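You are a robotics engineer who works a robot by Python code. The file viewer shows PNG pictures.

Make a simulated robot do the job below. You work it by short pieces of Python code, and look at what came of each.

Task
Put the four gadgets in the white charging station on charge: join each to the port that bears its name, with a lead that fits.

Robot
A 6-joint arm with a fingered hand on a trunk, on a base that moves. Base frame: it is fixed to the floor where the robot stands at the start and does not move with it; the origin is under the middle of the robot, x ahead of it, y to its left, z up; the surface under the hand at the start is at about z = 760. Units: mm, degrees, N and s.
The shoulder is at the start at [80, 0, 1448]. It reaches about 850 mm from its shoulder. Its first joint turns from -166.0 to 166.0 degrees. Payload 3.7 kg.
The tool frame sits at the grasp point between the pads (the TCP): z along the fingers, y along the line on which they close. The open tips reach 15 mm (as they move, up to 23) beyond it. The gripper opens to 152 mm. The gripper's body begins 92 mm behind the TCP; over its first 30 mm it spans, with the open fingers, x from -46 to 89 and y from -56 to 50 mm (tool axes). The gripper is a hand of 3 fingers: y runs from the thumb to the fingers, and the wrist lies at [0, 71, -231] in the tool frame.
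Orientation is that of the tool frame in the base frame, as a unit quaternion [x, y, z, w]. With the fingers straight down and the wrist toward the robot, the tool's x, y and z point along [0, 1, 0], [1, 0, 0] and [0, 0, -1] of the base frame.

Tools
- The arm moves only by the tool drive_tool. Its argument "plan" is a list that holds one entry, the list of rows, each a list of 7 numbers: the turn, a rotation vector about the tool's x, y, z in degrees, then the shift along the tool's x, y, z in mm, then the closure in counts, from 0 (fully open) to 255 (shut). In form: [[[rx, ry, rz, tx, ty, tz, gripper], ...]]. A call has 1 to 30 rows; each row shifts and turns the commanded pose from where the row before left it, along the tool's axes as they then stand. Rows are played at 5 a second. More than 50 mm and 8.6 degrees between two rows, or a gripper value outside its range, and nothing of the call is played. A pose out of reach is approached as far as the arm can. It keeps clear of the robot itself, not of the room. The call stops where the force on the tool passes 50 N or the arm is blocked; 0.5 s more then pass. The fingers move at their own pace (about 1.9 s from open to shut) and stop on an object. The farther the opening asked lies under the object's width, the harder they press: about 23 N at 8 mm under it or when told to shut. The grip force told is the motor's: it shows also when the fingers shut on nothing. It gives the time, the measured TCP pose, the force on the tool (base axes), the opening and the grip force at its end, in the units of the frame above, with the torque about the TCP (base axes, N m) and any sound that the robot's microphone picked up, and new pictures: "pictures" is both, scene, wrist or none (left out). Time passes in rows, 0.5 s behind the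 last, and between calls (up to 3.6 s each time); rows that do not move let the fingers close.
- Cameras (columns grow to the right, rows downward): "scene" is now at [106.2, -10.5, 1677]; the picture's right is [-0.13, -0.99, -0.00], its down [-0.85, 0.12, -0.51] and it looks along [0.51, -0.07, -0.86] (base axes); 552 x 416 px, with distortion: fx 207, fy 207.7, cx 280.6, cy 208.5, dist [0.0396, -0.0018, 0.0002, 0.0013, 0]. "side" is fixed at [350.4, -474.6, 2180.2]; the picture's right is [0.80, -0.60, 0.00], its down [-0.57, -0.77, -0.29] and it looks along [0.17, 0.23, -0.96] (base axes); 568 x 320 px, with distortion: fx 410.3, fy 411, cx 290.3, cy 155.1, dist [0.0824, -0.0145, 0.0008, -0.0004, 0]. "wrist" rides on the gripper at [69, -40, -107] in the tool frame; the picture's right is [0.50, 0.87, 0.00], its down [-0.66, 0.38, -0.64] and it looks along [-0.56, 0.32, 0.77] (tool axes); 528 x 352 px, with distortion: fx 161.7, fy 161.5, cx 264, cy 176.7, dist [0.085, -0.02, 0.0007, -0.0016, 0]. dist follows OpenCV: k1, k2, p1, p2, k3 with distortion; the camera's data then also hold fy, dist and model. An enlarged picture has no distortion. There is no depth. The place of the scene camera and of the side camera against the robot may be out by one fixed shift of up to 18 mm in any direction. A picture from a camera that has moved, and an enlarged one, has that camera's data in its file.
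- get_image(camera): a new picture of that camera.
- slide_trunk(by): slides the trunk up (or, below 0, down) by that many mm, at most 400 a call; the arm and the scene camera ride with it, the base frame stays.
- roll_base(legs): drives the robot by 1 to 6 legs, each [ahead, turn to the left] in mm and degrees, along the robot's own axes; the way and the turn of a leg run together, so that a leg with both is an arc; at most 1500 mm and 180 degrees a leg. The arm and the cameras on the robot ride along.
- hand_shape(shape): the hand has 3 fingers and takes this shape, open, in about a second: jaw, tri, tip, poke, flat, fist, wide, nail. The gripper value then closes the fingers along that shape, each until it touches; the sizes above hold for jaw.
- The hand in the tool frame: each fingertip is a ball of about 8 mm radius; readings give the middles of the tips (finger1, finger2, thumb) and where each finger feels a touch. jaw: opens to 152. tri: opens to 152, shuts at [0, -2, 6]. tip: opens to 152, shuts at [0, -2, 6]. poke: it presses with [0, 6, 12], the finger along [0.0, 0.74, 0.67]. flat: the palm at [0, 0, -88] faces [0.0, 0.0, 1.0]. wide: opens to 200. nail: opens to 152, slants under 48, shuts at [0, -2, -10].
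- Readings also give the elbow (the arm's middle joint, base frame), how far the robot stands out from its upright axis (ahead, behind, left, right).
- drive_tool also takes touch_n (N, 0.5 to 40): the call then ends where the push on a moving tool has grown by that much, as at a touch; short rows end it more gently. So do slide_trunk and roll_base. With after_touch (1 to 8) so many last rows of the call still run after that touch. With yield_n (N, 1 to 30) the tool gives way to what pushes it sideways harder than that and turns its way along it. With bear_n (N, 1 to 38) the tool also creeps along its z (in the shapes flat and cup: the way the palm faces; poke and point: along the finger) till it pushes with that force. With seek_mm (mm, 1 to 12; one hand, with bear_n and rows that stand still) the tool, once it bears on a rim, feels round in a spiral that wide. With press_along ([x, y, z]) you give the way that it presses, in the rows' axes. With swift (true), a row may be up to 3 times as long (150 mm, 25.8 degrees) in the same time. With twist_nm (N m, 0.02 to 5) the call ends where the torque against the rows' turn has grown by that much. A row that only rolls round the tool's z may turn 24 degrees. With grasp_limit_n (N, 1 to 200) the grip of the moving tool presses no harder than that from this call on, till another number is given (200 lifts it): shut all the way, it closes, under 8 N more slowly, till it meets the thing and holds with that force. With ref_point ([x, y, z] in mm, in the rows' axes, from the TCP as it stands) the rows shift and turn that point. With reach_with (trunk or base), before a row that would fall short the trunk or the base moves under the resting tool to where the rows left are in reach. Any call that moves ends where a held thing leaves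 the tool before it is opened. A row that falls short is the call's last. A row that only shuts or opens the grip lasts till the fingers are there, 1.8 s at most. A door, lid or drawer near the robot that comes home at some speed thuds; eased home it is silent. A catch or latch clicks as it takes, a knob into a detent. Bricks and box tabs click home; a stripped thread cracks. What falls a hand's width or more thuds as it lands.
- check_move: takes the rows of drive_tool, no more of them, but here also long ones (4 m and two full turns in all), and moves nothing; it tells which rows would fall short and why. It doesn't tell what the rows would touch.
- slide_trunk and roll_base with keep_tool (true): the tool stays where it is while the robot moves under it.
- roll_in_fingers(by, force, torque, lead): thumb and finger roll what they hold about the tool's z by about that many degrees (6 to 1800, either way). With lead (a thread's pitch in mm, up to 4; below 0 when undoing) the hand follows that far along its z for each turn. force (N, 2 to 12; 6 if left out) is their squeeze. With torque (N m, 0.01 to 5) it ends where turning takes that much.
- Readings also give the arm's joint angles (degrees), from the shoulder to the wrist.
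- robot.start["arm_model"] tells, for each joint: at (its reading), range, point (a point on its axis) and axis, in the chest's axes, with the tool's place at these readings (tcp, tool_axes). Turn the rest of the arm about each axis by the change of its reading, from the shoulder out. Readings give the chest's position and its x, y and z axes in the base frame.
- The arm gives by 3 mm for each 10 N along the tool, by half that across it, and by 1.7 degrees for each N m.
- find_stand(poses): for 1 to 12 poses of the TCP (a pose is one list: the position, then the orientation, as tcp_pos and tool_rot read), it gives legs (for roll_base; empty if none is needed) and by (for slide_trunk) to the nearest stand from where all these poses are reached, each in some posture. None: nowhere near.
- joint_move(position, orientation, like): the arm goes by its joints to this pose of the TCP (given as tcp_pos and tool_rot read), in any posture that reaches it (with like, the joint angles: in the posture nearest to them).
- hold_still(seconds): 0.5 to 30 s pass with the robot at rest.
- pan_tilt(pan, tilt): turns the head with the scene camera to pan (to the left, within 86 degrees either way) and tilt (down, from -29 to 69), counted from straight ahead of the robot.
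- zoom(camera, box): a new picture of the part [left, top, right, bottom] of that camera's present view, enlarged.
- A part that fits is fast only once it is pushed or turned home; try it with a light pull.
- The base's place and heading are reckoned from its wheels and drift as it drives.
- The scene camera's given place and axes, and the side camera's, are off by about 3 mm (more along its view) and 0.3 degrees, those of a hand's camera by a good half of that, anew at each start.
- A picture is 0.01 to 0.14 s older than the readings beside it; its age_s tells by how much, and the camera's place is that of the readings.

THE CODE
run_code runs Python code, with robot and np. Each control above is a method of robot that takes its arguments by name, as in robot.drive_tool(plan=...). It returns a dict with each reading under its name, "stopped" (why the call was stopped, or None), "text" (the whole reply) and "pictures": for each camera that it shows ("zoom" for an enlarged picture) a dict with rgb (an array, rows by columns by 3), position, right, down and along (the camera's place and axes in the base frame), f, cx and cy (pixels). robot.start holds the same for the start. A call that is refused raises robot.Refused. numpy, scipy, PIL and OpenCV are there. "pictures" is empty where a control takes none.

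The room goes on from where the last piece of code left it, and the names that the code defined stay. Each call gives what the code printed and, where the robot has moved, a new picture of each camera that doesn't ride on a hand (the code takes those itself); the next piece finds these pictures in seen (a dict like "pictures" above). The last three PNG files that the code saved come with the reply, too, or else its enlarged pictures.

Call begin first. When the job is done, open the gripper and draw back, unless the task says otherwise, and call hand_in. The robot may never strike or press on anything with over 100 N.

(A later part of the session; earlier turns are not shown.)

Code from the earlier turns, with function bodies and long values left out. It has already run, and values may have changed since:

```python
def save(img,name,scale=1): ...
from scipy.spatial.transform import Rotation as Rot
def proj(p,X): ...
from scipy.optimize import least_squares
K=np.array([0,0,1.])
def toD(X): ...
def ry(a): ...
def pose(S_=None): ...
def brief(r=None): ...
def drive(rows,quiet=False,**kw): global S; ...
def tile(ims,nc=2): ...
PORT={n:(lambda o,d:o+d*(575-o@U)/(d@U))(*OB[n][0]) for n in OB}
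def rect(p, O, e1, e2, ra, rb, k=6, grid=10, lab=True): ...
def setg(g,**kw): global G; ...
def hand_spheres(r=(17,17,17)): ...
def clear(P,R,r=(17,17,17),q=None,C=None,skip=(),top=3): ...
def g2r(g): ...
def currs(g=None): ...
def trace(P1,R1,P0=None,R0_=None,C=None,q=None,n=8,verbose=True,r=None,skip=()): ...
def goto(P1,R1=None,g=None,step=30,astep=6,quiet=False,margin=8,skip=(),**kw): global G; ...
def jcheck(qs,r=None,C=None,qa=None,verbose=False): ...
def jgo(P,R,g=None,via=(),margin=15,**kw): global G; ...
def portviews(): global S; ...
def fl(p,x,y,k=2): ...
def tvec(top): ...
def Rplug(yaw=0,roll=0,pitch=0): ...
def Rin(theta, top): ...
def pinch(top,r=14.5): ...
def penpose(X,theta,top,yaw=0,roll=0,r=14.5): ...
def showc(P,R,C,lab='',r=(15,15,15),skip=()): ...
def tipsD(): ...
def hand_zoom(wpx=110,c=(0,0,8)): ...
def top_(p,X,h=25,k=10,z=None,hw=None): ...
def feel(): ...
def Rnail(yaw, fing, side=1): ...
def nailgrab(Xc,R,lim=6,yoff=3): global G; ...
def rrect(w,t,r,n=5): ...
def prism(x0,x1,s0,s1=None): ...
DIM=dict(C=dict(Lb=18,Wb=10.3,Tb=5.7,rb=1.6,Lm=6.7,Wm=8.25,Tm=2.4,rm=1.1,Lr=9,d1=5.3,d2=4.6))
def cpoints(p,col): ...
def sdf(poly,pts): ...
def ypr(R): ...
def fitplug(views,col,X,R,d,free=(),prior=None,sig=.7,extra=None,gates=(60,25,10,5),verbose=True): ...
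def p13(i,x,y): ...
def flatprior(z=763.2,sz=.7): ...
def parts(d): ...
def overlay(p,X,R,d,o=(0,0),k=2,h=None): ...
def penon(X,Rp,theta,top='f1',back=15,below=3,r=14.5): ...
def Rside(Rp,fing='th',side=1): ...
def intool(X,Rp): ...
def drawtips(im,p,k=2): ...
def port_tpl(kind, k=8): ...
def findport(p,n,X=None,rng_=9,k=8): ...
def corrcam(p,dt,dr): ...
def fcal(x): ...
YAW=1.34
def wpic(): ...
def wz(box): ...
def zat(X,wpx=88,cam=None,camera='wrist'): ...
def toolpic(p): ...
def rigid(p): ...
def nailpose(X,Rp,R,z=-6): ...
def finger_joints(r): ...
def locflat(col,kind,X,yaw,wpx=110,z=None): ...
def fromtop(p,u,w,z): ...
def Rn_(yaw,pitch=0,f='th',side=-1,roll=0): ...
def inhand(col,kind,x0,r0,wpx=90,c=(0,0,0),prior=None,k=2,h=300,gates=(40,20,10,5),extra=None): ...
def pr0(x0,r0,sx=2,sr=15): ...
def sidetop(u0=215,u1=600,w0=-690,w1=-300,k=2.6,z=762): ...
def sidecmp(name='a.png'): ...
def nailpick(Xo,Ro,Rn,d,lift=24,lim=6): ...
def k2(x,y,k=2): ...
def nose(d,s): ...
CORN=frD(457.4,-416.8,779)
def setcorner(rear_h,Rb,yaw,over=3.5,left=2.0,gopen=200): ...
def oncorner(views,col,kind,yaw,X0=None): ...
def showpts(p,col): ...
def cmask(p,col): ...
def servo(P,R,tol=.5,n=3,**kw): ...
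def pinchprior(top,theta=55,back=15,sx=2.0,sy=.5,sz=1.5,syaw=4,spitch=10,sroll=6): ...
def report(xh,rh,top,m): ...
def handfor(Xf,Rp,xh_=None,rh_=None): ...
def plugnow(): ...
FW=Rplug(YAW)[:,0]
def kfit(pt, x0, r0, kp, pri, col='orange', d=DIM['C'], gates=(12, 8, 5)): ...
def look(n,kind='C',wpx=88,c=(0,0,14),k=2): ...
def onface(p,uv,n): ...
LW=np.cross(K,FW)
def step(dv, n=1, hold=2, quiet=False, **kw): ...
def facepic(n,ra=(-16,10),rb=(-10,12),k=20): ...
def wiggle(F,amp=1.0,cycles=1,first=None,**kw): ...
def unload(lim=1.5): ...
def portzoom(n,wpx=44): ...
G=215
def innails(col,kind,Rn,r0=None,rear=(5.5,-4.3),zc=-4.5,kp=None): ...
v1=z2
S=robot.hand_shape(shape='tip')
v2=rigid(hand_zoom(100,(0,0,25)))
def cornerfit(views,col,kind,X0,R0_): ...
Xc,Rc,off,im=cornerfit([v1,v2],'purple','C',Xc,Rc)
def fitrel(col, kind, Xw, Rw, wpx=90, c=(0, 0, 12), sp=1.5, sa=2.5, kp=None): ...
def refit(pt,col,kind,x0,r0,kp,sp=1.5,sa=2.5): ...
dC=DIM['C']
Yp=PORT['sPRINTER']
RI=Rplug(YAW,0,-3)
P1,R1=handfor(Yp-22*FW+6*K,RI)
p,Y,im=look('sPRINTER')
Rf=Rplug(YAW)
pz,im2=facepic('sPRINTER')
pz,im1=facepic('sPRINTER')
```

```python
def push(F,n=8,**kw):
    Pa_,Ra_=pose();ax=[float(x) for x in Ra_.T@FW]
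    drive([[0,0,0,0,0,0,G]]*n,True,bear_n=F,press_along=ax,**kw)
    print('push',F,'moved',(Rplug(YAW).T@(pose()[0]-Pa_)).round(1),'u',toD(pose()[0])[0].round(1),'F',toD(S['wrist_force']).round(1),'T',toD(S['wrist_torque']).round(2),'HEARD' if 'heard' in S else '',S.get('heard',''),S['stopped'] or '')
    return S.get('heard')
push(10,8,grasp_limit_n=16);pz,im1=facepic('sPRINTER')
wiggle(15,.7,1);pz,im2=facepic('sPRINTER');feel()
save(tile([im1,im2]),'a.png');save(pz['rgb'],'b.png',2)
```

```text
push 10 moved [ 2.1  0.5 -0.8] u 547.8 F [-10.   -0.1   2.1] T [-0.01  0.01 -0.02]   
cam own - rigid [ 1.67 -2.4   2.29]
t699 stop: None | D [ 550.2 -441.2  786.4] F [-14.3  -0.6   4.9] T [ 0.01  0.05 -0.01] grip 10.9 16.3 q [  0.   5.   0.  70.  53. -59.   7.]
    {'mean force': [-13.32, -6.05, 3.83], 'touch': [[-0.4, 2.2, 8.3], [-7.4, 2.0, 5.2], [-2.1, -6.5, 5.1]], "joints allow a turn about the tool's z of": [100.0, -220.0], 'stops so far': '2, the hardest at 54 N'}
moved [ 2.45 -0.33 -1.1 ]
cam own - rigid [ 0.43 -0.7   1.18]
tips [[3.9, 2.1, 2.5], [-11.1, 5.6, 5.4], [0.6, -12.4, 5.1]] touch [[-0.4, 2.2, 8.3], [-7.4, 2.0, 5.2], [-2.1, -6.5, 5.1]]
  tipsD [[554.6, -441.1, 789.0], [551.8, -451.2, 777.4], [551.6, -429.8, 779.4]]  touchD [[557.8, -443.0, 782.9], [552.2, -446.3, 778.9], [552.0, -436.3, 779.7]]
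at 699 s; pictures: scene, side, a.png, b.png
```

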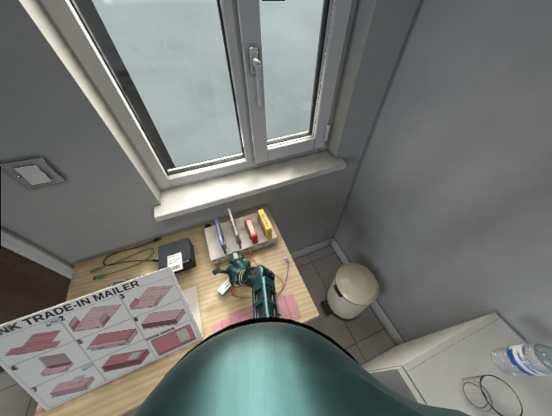

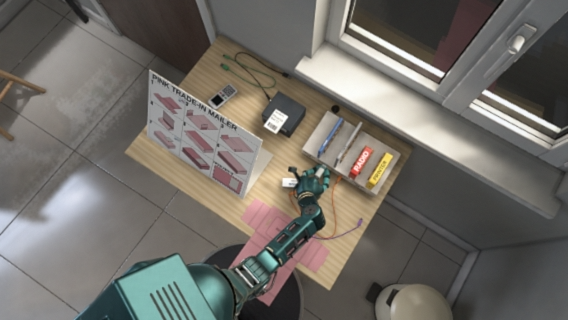

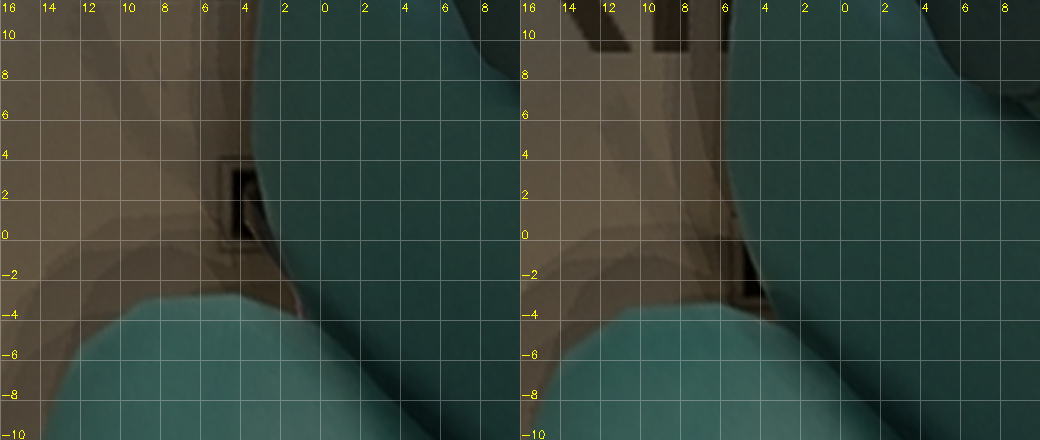

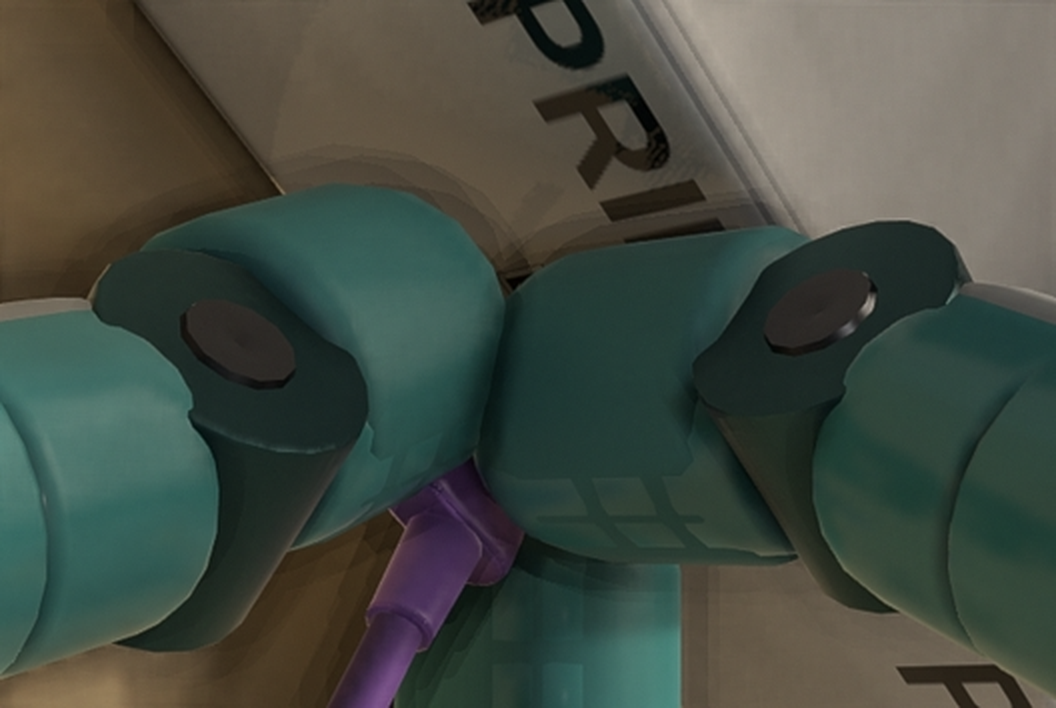

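```python
def unload(lim=2.0,ax=None):
    for i in range(7):
        F=np.array(S['wrist_force']);f=F@FW
        if f>-lim: break
        lat=F-f*FW
        step(-FW*min(5,-f*.45)+np.clip(lat*.12,-.6,.6),2,3,True)
    print('F',toD(S['wrist_force']).round(1))
def letgo(g=224,back=3):
    global G
    unload();P,R=pose();G=g
    drive([[0,0,0,0,0,0,G],[0,0,0,*map(float,R.T@(-back/2*FW)),G],[0,0,0,*map(float,R.T@(-back/2*FW)),G]]+[[0,0,0,0,0,0,G]]*3,grasp_limit_n=200);feel()
letgo(226,3)
pz,im=facepic('sPRINTER',(-14,14),(-12,8),24);save(pz['rgb'],'a.png',2);save(im,'b.png')
```

```text
F [ 0.1  2.  -2.1]
t707 stop: None | D [ 545.6 -441.4  788.8] F [-0.1  0.1  0.1] T [0.02 0.02 0.03] grip 17.0 0.1 q [  1.   3.   0.  72.  53. -59.   7.]
    {'mean force': [0.14, 0.06, 0.23], "joints allow a turn about the tool's z of": [100.0, -220.0], 'stops so far': '2, the hardest at 54 N'}
tips [[14.1, 8.0, 5.6], [-15.3, 7.5, 6.1], [-0.1, -16.4, 6.0]] touch None
  tipsD [[558.5, -441.5, 800.2], [546.6, -455.1, 777.0], [546.5, -426.8, 779.2]]  touchD []
cam own - rigid [ 0.58 -0.9   1.11]
at 707 s; pictures: scene, side, a.png, b.png
```

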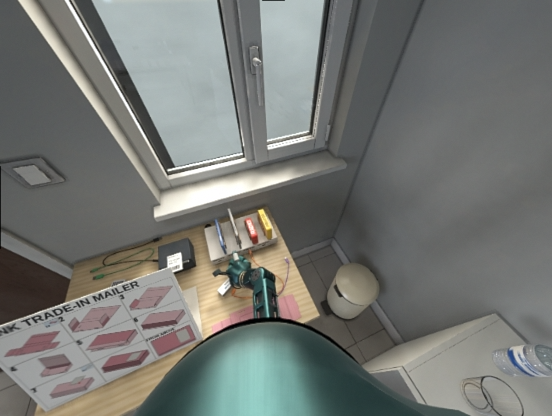

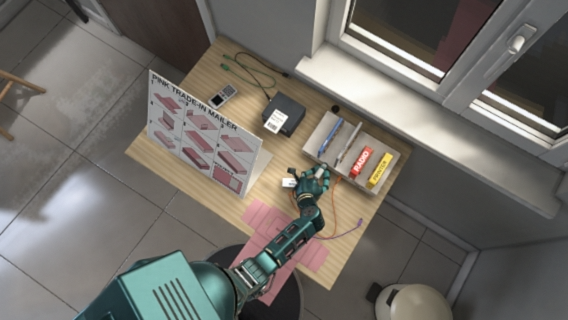

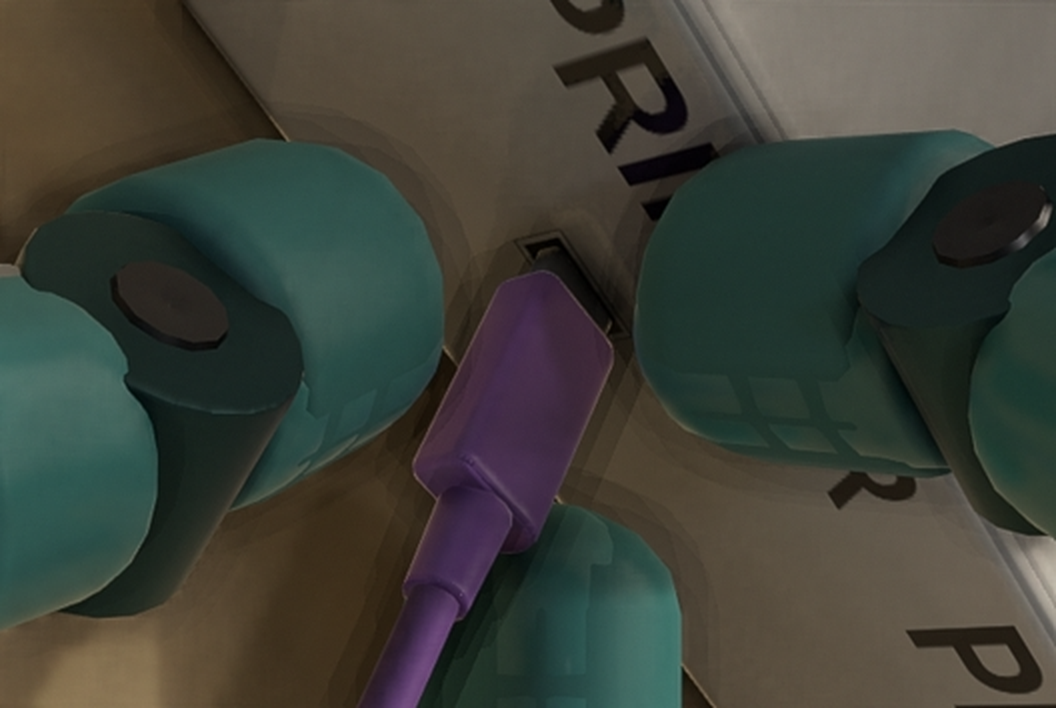

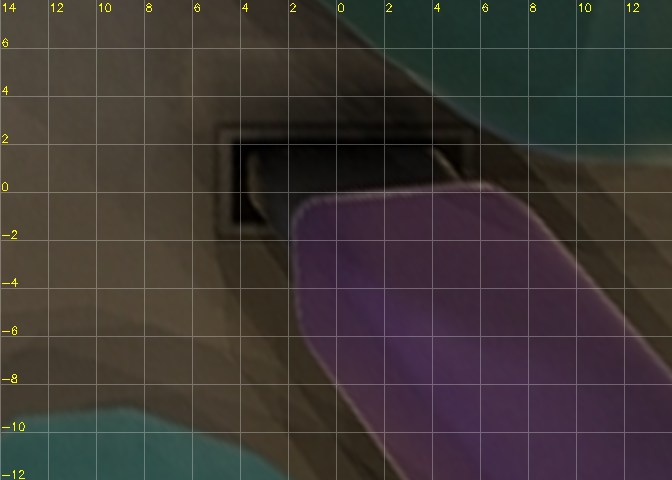

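```python
x,r,pt,im=fitrel('purple','C',PORT['sPRINTER']-4*FW,Rplug(YAW),sp=1.2,sa=3)
rear=x-18.8*r[:,0];print('rear in tool',rear);P,R=pose();dv=R@(rear-np.array([-.5,-.3,9.5]));print('move',Rf.T@dv)
print(clear(P+dv,R,currs()));save(im,'a.png')
```

```text
rear in tool [-8.34 -1.17  4.29]
move [-8.08 -3.   -3.88]
[(-4.6, 'ear', 'th'), (5.9, 'desk', 'f2'), (6.0, 'station', 'f1')]
at 707 s; pictures: a.png
```

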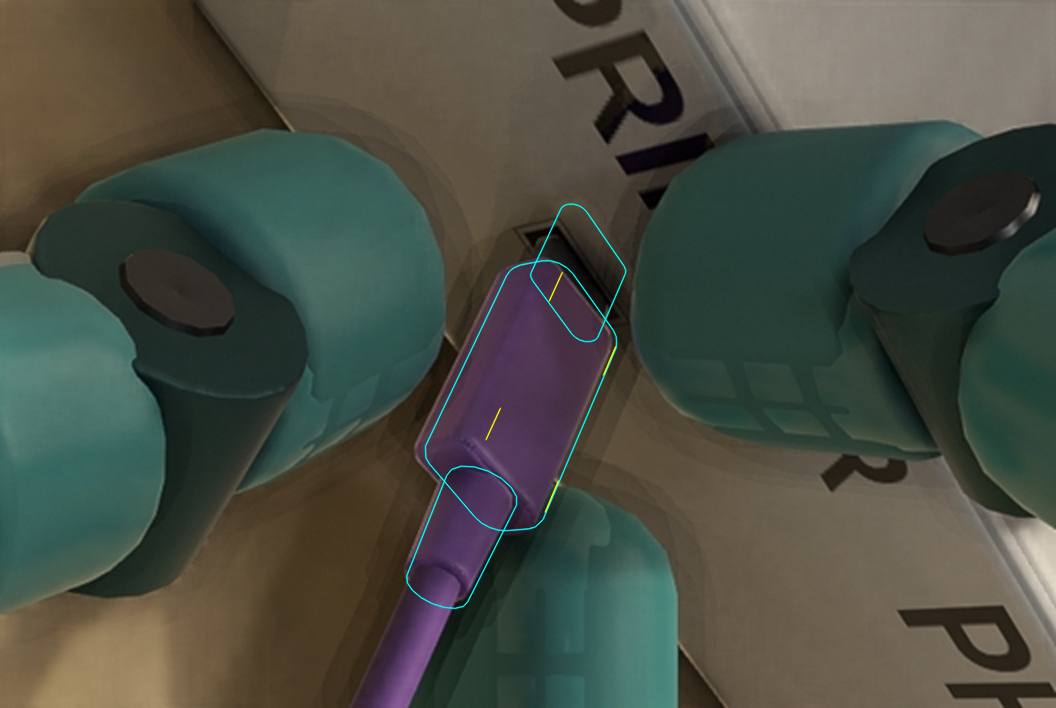

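```python
def pushhome(Fs=(12,17,20),n=9):
    setg(255,grasp_limit_n=25);drive([[0,0,0,0,0,0,G]]*4,True);feel();print('F',toD(S['wrist_force']).round(1),S.get('heard'))
    ims=[hand_zoom(88,(0,0,14))['rgb']]
    for F in Fs:
        h=push(F,n);ims.append(hand_zoom(88,(0,0,14))['rgb'])
        if h: break
    return ims
P,R=pose();R1=Rf@ry(5)@Rf.T@R;P1=P+Rf@np.array([-9.5,-.8,-1.0])
print(clear(P1,R1,currs()))
goto(P1,R1,margin=-1,step=3,astep=2,touch_n=4)
ims=pushhome();save(tile(ims),'a.png',1.2)
```

```text
[(1.3, 'ear', 'th'), (6.5, 'station', 'f1'), (8.8, 'desk', 'f2')]
t708 stop: None | D [ 536.1 -441.4  787.1] F [ 0.   0.4 -0.5] T [-0.   -0.01 -0.01] grip 16.5 0.1 q [  1.   3.   0.  76.  48. -64.  14.]
    {"joints allow a turn about the tool's z of": [110.0, -230.0], 'stops so far': '2, the hardest at 54 N'}
tips [[5.0, 3.2, 5.0], [-9.4, 5.0, 6.0], [0.2, -6.6, 5.2]] touch [[2.4, 2.9, 12.4], [-5.5, 1.1, 6.9], [-1.6, -3.0, 6.8]]
  tipsD [[544.0, -442.1, 789.7], [538.5, -450.5, 779.2], [539.0, -435.8, 782.3]]  touchD [[548.8, -442.8, 783.6], [540.0, -445.2, 780.1], [540.5, -439.8, 781.5]]
F [-0.3  1.3  2.4] None
push 12 moved [ 0.5 -0.9 -1. ] u 537.1 F [-11.   -0.6   2.2] T [-0.02  0.05  0.  ]   
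push 17 moved [ 2.4  1.  -2.4] u 539.5 F [-17.2  -2.2   2.7] T [-0.02  0.09  0.01]   
push 20 moved [ 0.1 -0.   0.1] u 539.6 F [-19.3  -0.5   3. ] T [ 0.01  0.1  -0.01]
at 717 s; pictures: scene, side, a.png
```

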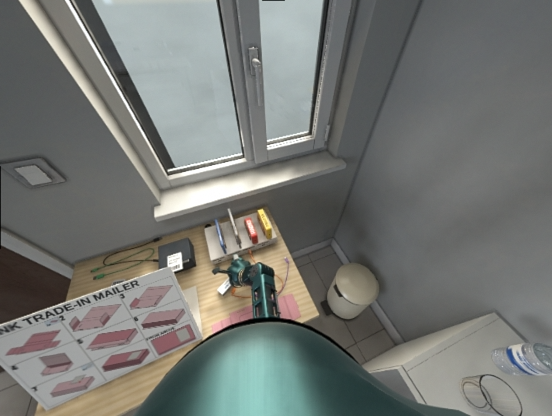

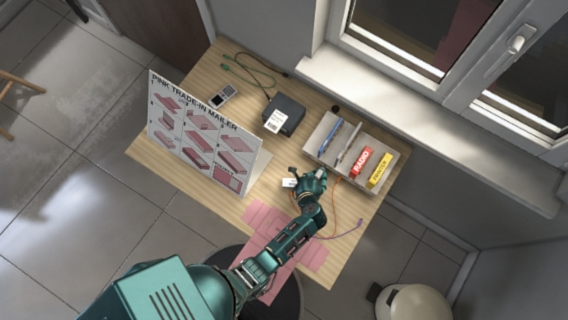

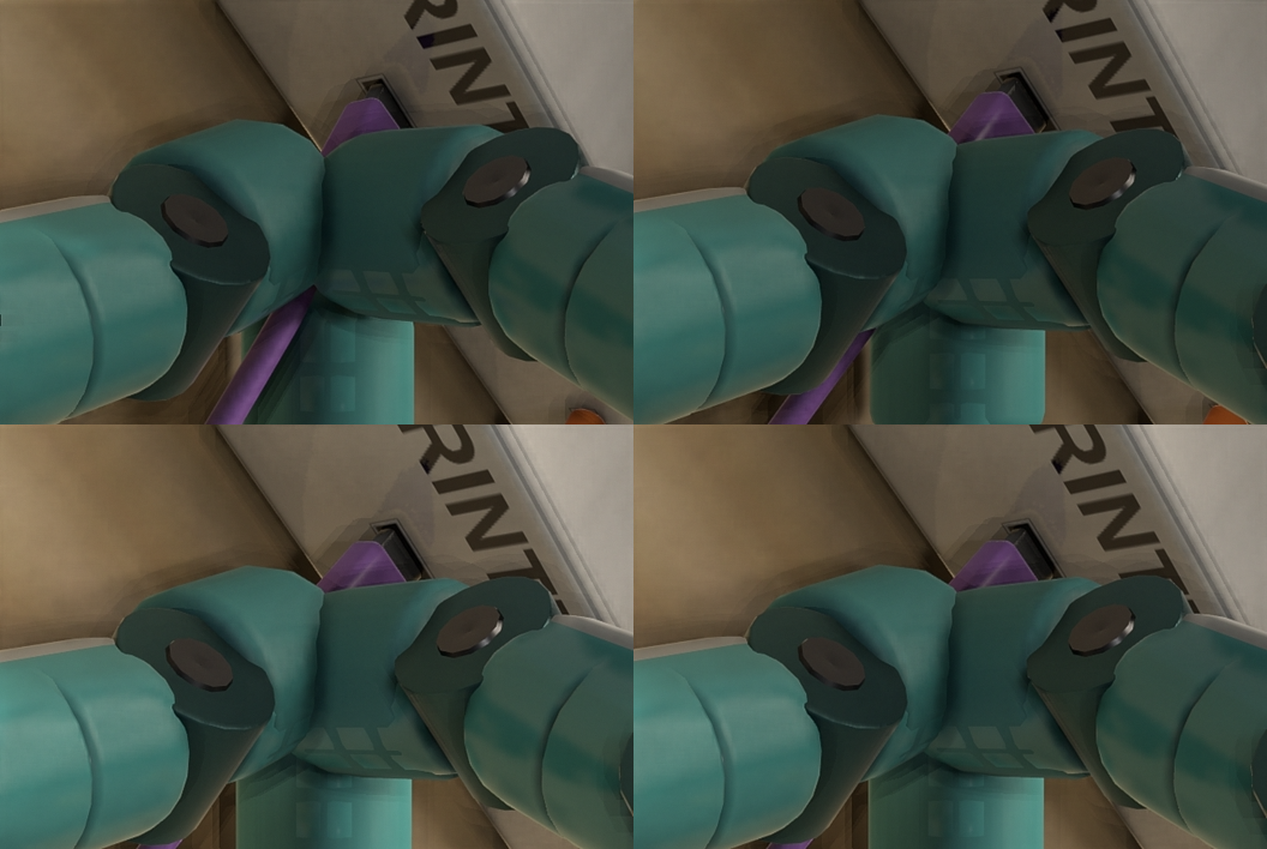

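```python
feel();brief()
pz,im=facepic('sPRINTER',(-14,14),(-12,8),24);save(hand_zoom(150,(0,0,0))['rgb'],'a.png',2);save(im,'b.png')
z=zat(PORT['sPRINTER']-25*FW,50,camera='side');save(z['rgb'],'c.png',1.5)
```

```text
tips [[2.6, 1.7, 2.6], [-7.1, 3.8, 4.8], [-0.4, -5.7, 4.0]] touch [None, [-5.5, 3.1, 11.9], None]
  tipsD [[543.5, -441.9, 785.3], [541.2, -448.2, 777.8], [540.9, -436.7, 779.6]]  touchD [None, [547.6, -446.6, 774.6], None]
t717 stop: None | D [ 539.6 -441.7  784.3] F [-19.3  -0.5   3. ] T [ 0.01  0.1  -0.01] grip 0.5 23.2 q [  0.   4.   0.  74.  48. -65.  15.]
    {'mean force': [-17.8, -8.24, 3.01], 'touch': [None, [-5.5, 3.1, 11.9], None], "joints allow a turn about the tool's z of": [110.0, -230.0], 'stops so far': '2, the hardest at 54 N'}
cam own - rigid [-0.4  -0.97  2.14]
at 717 s; pictures: a.png, b.png, c.png
```

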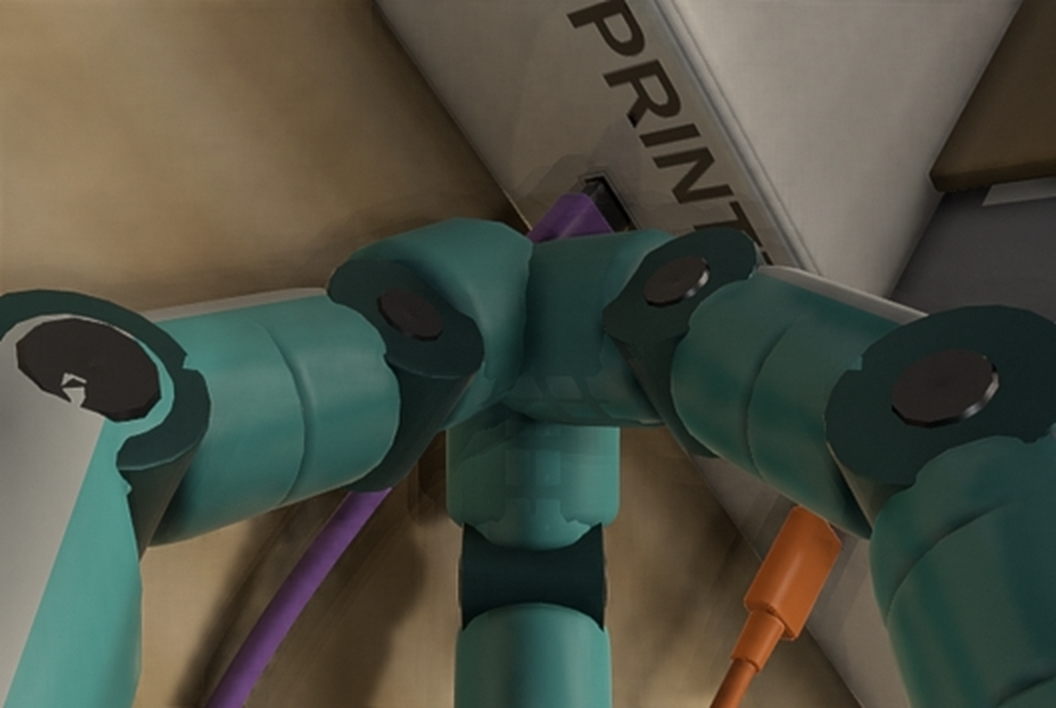

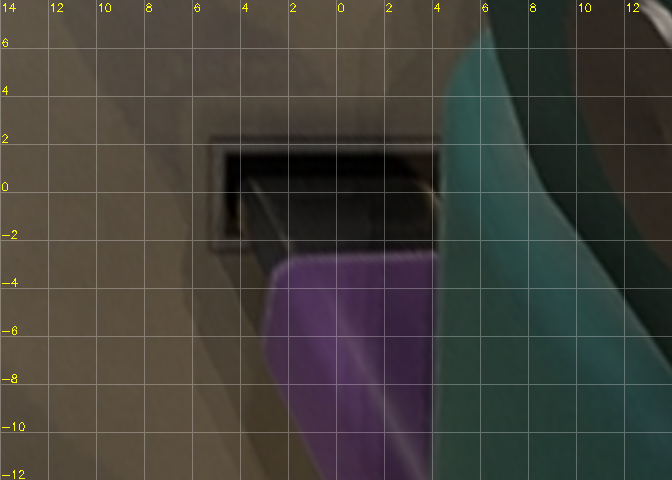

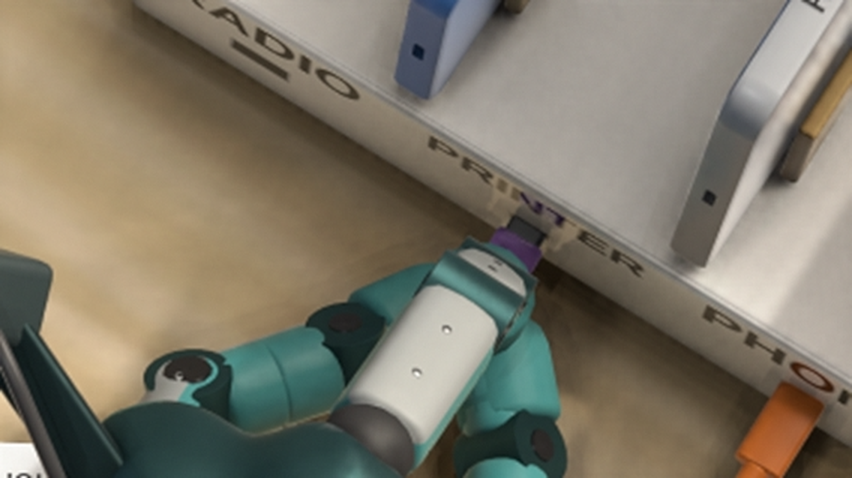

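```python
unload()
step(-1.5*FW+3*K,3,2,True)
setg(222,grasp_limit_n=200);drive([[0,0,0,0,0,0,G]]*3);feel()
pz,im=facepic('sPRINTER',(-14,14),(-12,8),24);save(hand_zoom(100,(0,0,14))['rgb'],'a.png',2);save(im,'b.png')
```

```text
F [-1.3  1.   0.4]
t724 stop: None | D [ 535.7 -441.9  789.4] F [-0.6  0.   0.8] T [ 0.01 -0.    0.03] grip 20.3 0.0 q [  0.   3.   0.  77.  48. -65.  15.]
    {'mean force': [-0.41, 0.14, -0.02], "joints allow a turn about the tool's z of": [110.0, -230.0], 'stops so far': '2, the hardest at 54 N'}
tips [[16.0, 8.8, 6.0], [-15.2, 9.2, 6.1], [0.3, -17.5, 6.3]] touch None
  tipsD [[551.0, -441.7, 801.0], [536.2, -457.0, 778.3], [535.7, -426.2, 779.5]]  touchD []
cam own - rigid [ 2.24 -1.    2.07]
at 724 s; pictures: scene, side, a.png, b.png
```

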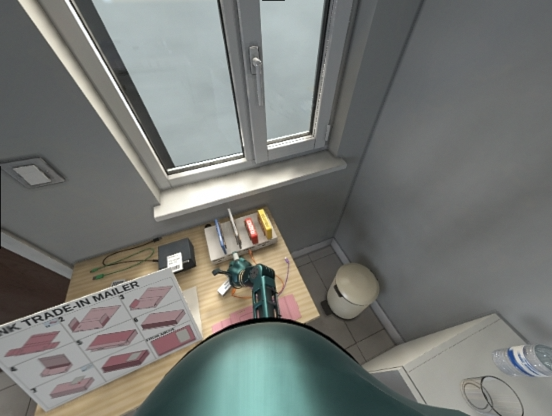

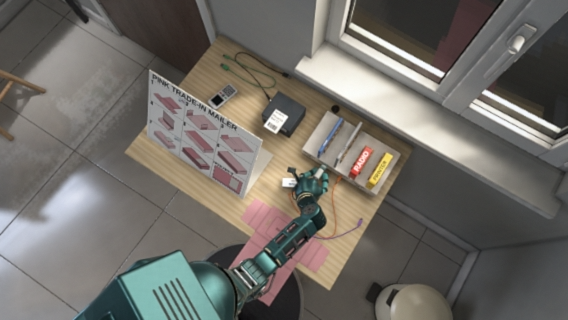

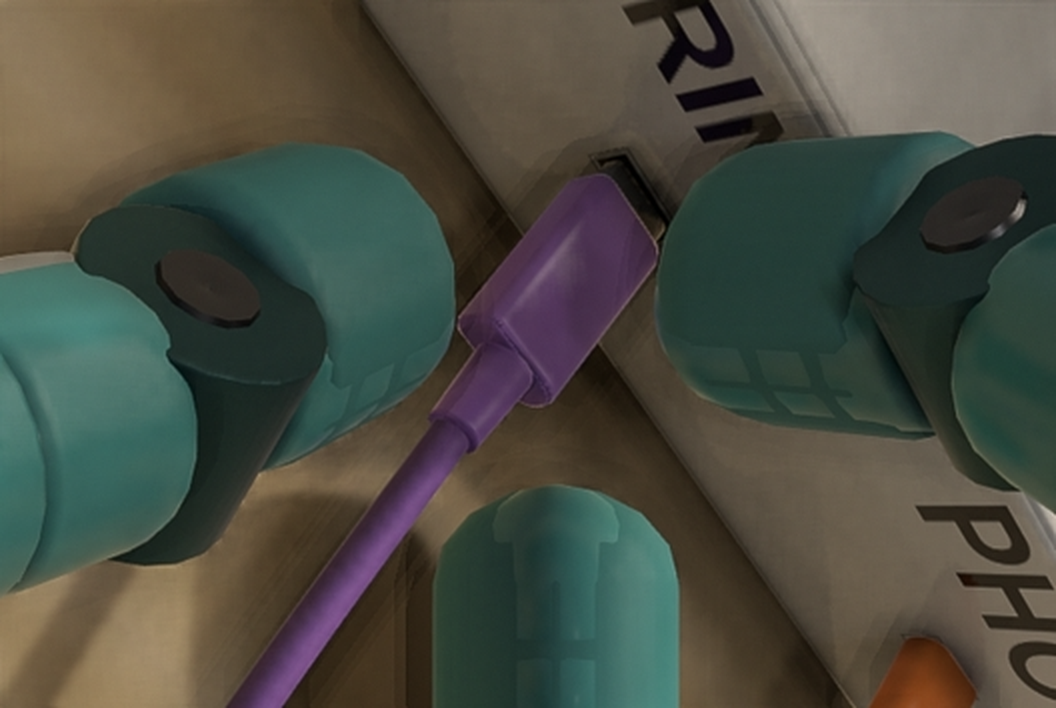

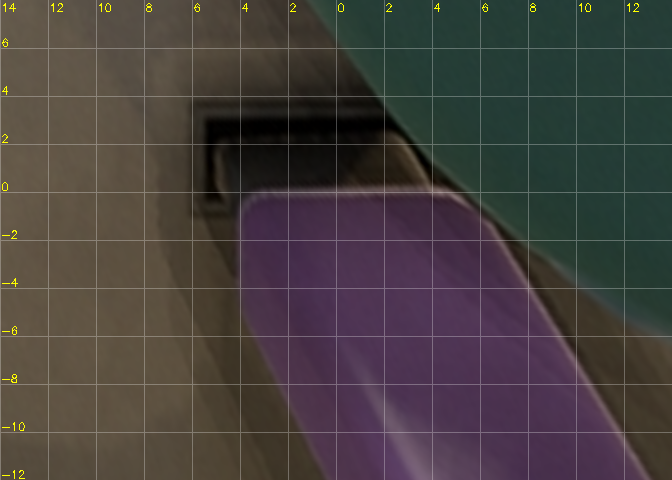

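```python
X_,R_,dP,off=fitplug([v1,v2],'purple',Xc,Rc,dC,free=('Lb','Wb','Tb','rb'),sig=1.0,gates=(10,6,4),prior=lambda X,R:np.array([((R.T@(CORN-X))[2]+3.1)/1.0]))
DIM['P']=dict(dC,Lb=19.2,Wb=10.5,Tb=6.3,rb=1.1,re=.5,rm=.7)
def inport(col,kind,n,gap=4,pitch=0,yaw=0,roll=0,wpx=100,c=(0,0,14),kp=None,sa=8,sh=(0,0)):
    # pose of a plug whose nose is in port n; camera placed by the tool reading, free image shift
    d=DIM[kind];p=rigid(hand_zoom(wpx,c));Rp=Rplug(YAW+yaw,roll,pitch);Y=PORT[n]-sh[0]*LW+sh[1]*K;X=Y-gap*Rp[:,0]
    def pri(X,R):
        t=((Y-X)@FW)/(R[:,0]@FW);e=X+t*R[:,0]-Y
        return np.r_[e@LW/.4,e@K/.4,np.degrees(Rot.from_matrix(Rp.T@R).as_rotvec())/sa]
    X,R,_,off=fitplug([p],col,X,Rp,d,prior=pri,sig=.01,gates=(40,20,10,5),extra=kp)
    print('gap %.1f'%((Y-X)@FW));return X,R,overlay(p,X,R,d),p
pr=rigid(hand_zoom(100,(0,0,14)));save(rect(pr,PORT['sPRINTER'],-LW,K,(-14,14),(-12,8),24,2),'a.png')
z=zat(PORT['sPRINTER']-25*FW,50,camera='side');save(z['rgb'],'c.png',1.5)
```

```text
fit D [ 463.2 -405.6  785.3] ypr [51.6 11.8  0.6] n [190, 98] cost 4.6 sd None {'Lb': np.float64(18.61), 'Wb': np.float64(11.43), 'Tb': np.float64(0.82), 'rb': np.float64(2.89)} off mm [[0.1, 0.9], [0.2, 0.9]]
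at 724 s; pictures: a.png, c.png
```

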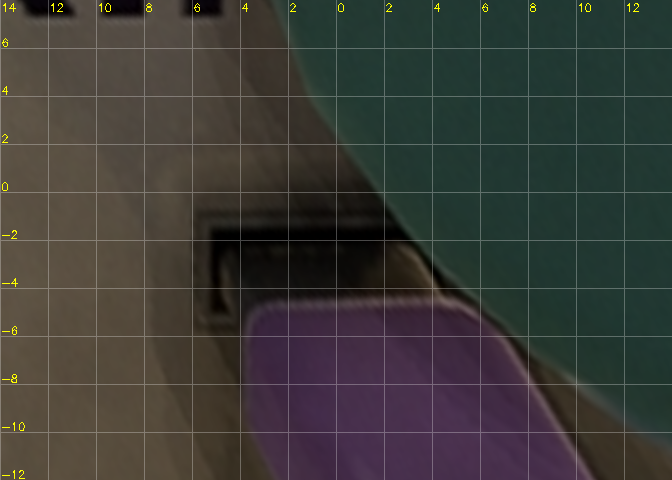

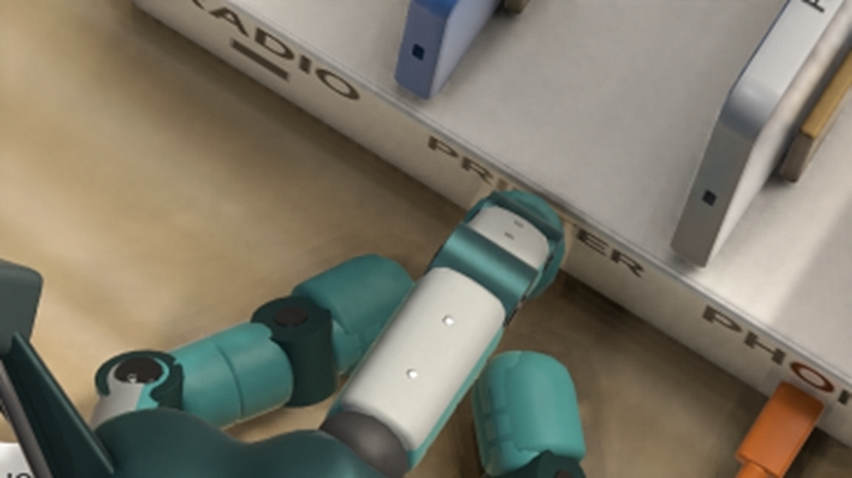

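```python
def inport(col,kind,Y,gap=4,pitch=0,yaw=0,roll=0,wpx=100,c=(0,0,14),kp=None,sa=8):
    d=DIM[kind];p=rigid(hand_zoom(wpx,c));Rp=Rplug(YAW+yaw,roll,pitch);X=Y-gap*Rp[:,0]
    def pri(X,R):
        t=((Y-X)@FW)/(R[:,0]@FW);e=X+t*R[:,0]-Y
        return np.r_[e@LW/.3,e@K/.3,np.degrees(Rot.from_matrix(Rp.T@R).as_rotvec())/sa]
    X,R,_,off=fitplug([p],col,X,Rp,d,prior=pri,sig=.01,gates=(40,20,10,5),extra=kp)
    print('gap %.1f'%((Y-X)@FW));return X,R,overlay(p,X,R,d),p
Y=PORT['sPRINTER']-1.2*FW+1.5*LW-2.3*K
X,Rp,im,p=inport('purple','P',Y,4,10);save(im,'a.png')
P,R=pose();print('pinch in plug frame',Rp.T@(P+R@pinch('f1')-X),'rear',toD(X-19.2*Rp[:,0]))
```

```text
fit D [ 565.6 -440.4  777.2] ypr [10.6 15.5 26.8] n [174] cost 18.9 sd [0.38 0.22 0.24 1.99 2.39 3.93] {} off mm [[-0.0, -0.0]]
gap 0.3
pinch in plug frame [-27.05   8.56   7.4 ] rear [ 547.46 -443.81  772.05]
at 724 s; pictures: a.png
```

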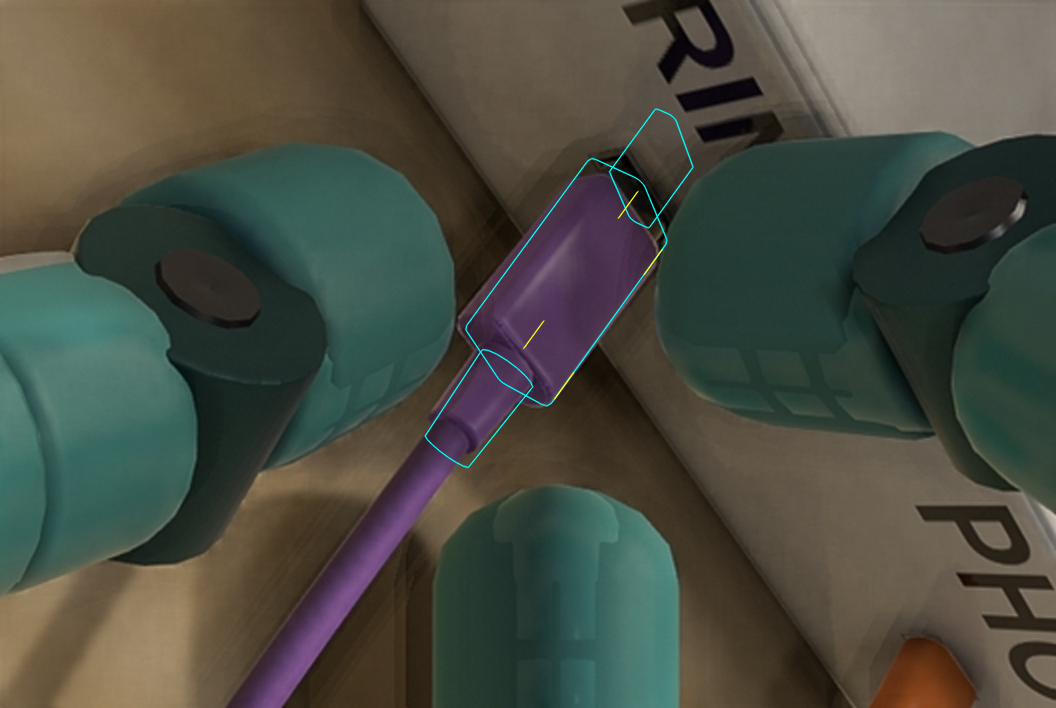

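```python
def kponly(p,X0,Rp0,kp,pri):
    def un(x): return X0+x[:3],Rp0@Rot.from_rotvec(np.radians(x[3:6])).as_matrix()
    def f(x):
        X,R=un(x);return np.r_[np.concatenate([(proj(p,X+R@np.array(q))-np.array(uv)/2)/1.5 for q,uv in kp]),pri(X,R)]
    r=least_squares(f,np.zeros(6));print('cost',r.cost.round(1),(r.fun[:2*len(kp)]*3).round());return un(r.x)
dP=DIM['P'];a_,b_,L_=dP['Wb']/2-.35,dP['Tb']/2-.35,dP['Lb']
def pri(X,R):
    t=((Y-X)@FW)/(R[:,0]@FW);e=X+t*R[:,0]-Y
    return np.r_[e@LW/.4,e@K/.4,(ypr(R)[2])/3]
kp=[((-L_+.2,a_,b_),(500,323)),((-L_+.2,-a_,b_),(552,395)),((-L_+.2,a_,-b_),(461,322)),((-.2,a_,b_),(603,176)),((-.2,-a_,b_),(656,245)),((-.2,a_,-b_),(567,184)),((-L_-9,0,0),(451,435))]
X,Rp=kponly(p,Y-4*FW,Rplug(YAW,0,10),kp,pri);print(toD(X),ypr(Rp),'gap',(Y-X)@FW)
print('pinch in plug frame',Rp.T@(P+R@pinch('f1')-X),'rear',toD(X-19.2*Rp[:,0]));save(overlay(p,X,Rp,dP),'a.png')
```

```text
cost 33.4 [-2. -7.  8.  8. -8. -1.  5. -8.  6. 10. -5. -7. -1.  5.]
[ 563.6  -440.44  776.58] [ 1.29 -0.17  0.66] gap 2.3716924047388948
pinch in plug frame [-27.15  -0.39   3.37] rear [ 544.41 -440.87  776.64]
at 724 s; pictures: a.png
```

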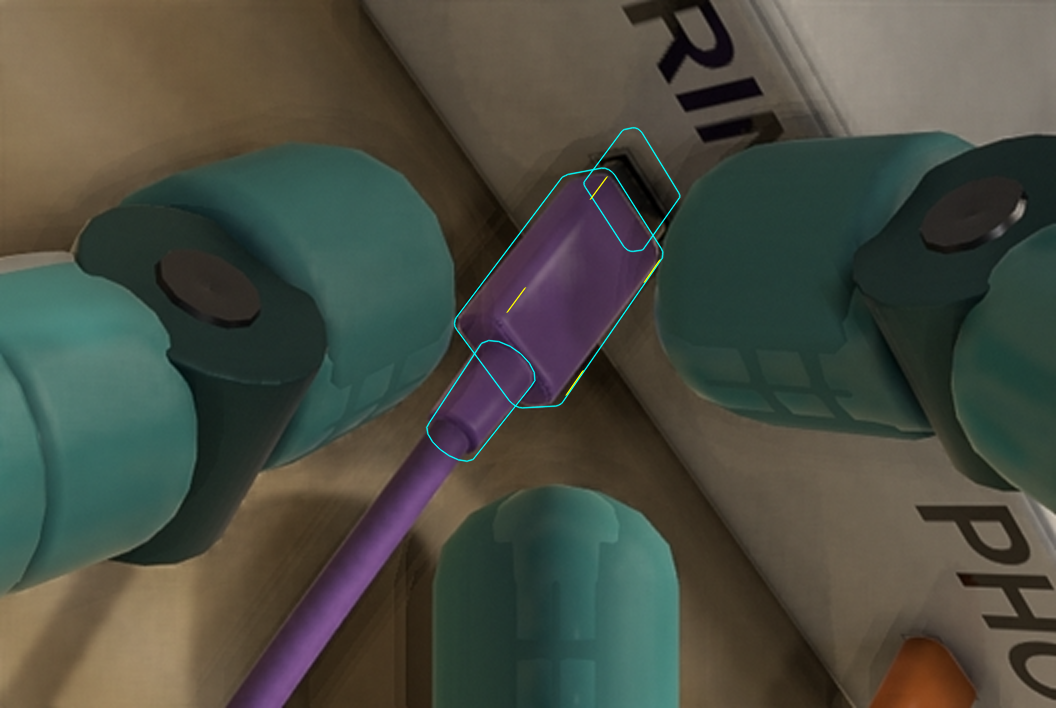

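```python
rearW=X-19*Rp[:,0]
for th in (55,50,45,40):
    R1=Rplug(YAW)@Rin(th,'f1');P1=rearW-4*FW+1.5*K-6*R1[:,2]
    print(th,toD(P1).round(1),[clear(P1,R1,(r,)*3) for r in (15,)],clear(P1+3*FW,R1,(11,9,9)))
print([(g,round(g2r(g),1)) for g in (222,228,232,236,240,246,255)])
```

```text
55 [ 535.7 -441.1  781.6] [[(-4.8, 'ear', 'th'), (4.0, 'desk', 'f2'), (7.8, 'station', 'f1')]] [(-0.8, 'ear', 'th'), (6.5, 'desk', 'f2'), (7.1, 'station', 'f1')]
50 [ 536.  -441.1  782. ] [[(-0.8, 'ear', 'th'), (4.4, 'desk', 'f2'), (6.8, 'station', 'f1')]] [(2.7, 'ear', 'th'), (6.3, 'station', 'f1'), (6.7, 'desk', 'f2')]
45 [ 536.4 -441.1  782.4] [[(3.5, 'ear', 'th'), (4.8, 'desk', 'f2'), (5.8, 'station', 'f1')]] [(5.6, 'station', 'f1'), (6.8, 'ear', 'th'), (7.0, 'desk', 'f2')]
40 [ 536.8 -441.1  782.7] [[(4.9, 'station', 'f1'), (5.3, 'desk', 'f2'), (8.0, 'ear', 'th')]] [(5.0, 'station', 'f1'), (7.2, 'desk', 'f2'), (11.1, 'ear', 'th')]
[(222, 17.8), (228, 16.0), (232, 14.9), (236, 13.7), (240, 12.5), (246, 10.7), (255, 8.0)]
at 724 s; pictures: none, as the robot has not moved
```

```python
R1=Rplug(YAW)@Rin(48,'f1');P1=rearW-3*FW+1.2*K-6*R1[:,2]
goto(P1,R1,g=230,margin=-1,step=2,astep=2,touch_n=3);feel()
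i0=hand_zoom(88,(0,0,14))['rgb']
setg(255,grasp_limit_n=25);drive([[0,0,0,0,0,0,G]]*4);feel()
save(tile([i0,hand_zoom(88,(0,0,14))['rgb']]),'a.png',1.2)
```

```text
t726 stop: stopped in row 4: the held thing left the tool; the commanded pose is now the measured one | D [ 537.7 -442.   784.1] F [ 0.4  0.5 -0.2] T [ 0.02 -0.03  0.  ] grip 14.0 0.1 q [ -2.   6.   0.  77.  41. -70.  25.]
    {"joints allow a turn about the tool's z of": [110.0, -230.0], 'stops so far': '2, the hardest at 54 N', 'stopped in row 4': 'the held thing left the tool; the commanded pose is now the measured one'}
tips [[13.7, 7.7, 6.2], [-14.2, 8.1, 7.3], [0.1, -14.9, 6.2]] touch None
  tipsD [[552.7, -441.5, 791.7], [537.9, -456.1, 773.1], [537.2, -429.1, 774.4]]  touchD []
t728 stop: None | D [ 537.9 -440.9  786.8] F [-1.5  0.1  4.3] T [-0.01 -0.04  0.  ] grip 0.0 4.3 q [ -2.   6.   0.  78.  41. -70.  25.]
    {'mean force': [-1.22, -0.83, 4.61], 'touch': [None, [-4.9, 0.4, 9.8], [-2.0, -4.4, 8.0]], "joints allow a turn about the tool's z of": [110.0, -230.0], 'stops so far': '2, the hardest at 54 N'}
tips [[3.3, 2.4, 3.3], [-6.9, 4.4, 5.5], [-0.2, -7.7, 6.1]] touch [None, [-4.9, 0.4, 9.8], [-2.0, -4.4, 8.0]]
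  tipsD [[543.1, -441.3, 787.7], [539.7, -448.2, 780.3], [539.8, -434.3, 779.7]]  touchD [None, [542.7, -443.6, 777.3], [541.3, -438.1, 778.6]]
at 728 s; pictures: scene, side, a.png
```

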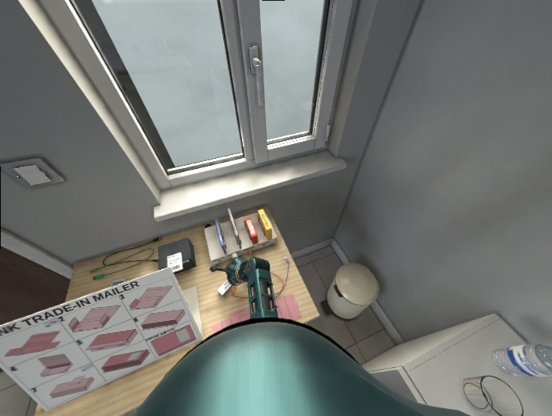

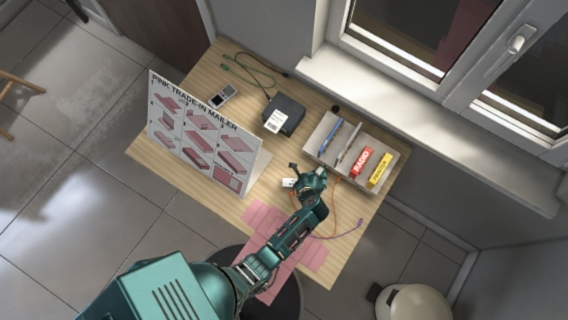

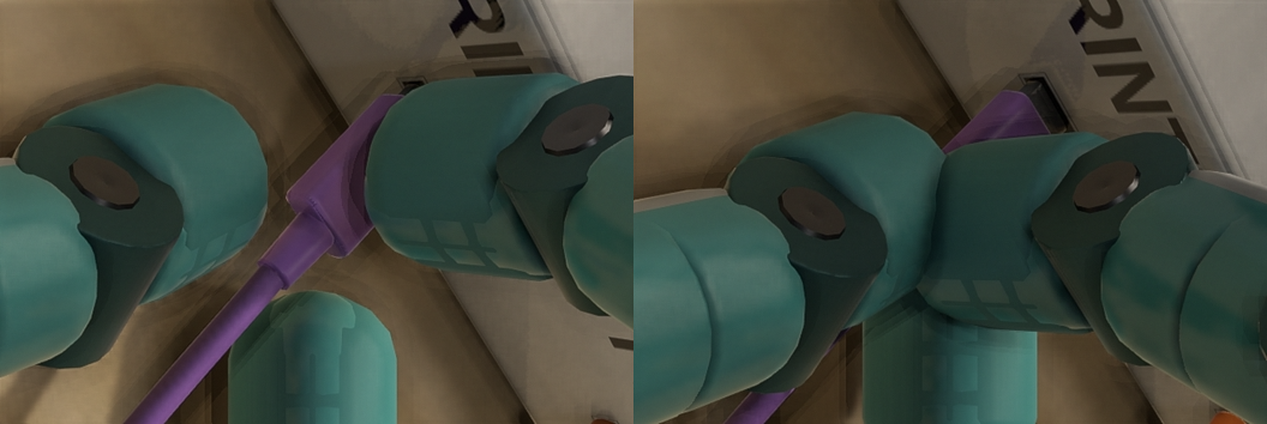

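```python
setg(226,grasp_limit_n=200);drive([[0,0,0,0,0,0,G]]*3);feel()
i0=hand_zoom(88,(0,0,14))['rgb']
P,R=pose();R1=Rplug(YAW)@Rin(45,'f1');P1=rearW-2*FW-1.0*K-6*R1[:,2];print(toD(P1),clear(P1,R1,(16,)*3))
goto(P1,R1,margin=-1,step=1.5,astep=2,touch_n=3);feel()
i1=hand_zoom(88,(0,0,14))['rgb']
save(tile([i0,i1]),'a.png',1.2)
```

```text
t730 stop: None | D [ 538.4 -442.6  785.6] F [0.8 0.  0.3] T [-0.01 -0.01  0.01] grip 18.9 0.0 q [ -2.   6.   0.  78.  41. -70.  25.]
    {'mean force': [0.2, 0.27, -0.23], "joints allow a turn about the tool's z of": [110.0, -230.0], 'stops so far': '2, the hardest at 54 N'}
tips [[13.9, 7.6, 7.0], [-15.2, 9.9, 6.3], [0.4, -18.4, 5.1]] touch None
  tipsD [[554.1, -442.0, 792.8], [537.9, -458.8, 775.3], [536.1, -426.5, 775.6]]  touchD []
[ 538.37 -441.01  779.88] [(2.0, 'desk', 'f2'), (2.1, 'ear', 'th'), (3.1, 'station', 'f1')]
t732 stop: stopped in row 4: the force on the tool changed by as much as was asked; the commanded pose now lies on the row's line, as far along as the tool got | D [ 537.7 -441.8  781. ] F [ 0.4 -0.6  0.8] T [0.01 0.01 0.01] grip 16.8 0.0 q [ -2.   7.   0.  76.  40. -72.  26.]
    {'touch': [None, None, [-4.9, -19.0, 16.0]], "joints allow a turn about the tool's z of": [110.0, -230.0], 'stops so far': '2, the hardest at 54 N', 'stopped in row 4': "the force on the tool changed by as much as was asked; the commanded pose now lies on the row's line, as far along as the tool got"}
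tips [[14.8, 8.5, 6.2], [-15.2, 9.9, 6.3], [0.3, -16.6, 6.4]] touch [None, None, [-4.9, -19.0, 16.0]]
  tipsD [[554.0, -441.3, 789.0], [537.0, -458.0, 770.7], [536.4, -427.3, 770.7]]  touchD [None, None, [539.3, -427.8, 760.0]]
at 732 s; pictures: scene, side, a.png
```

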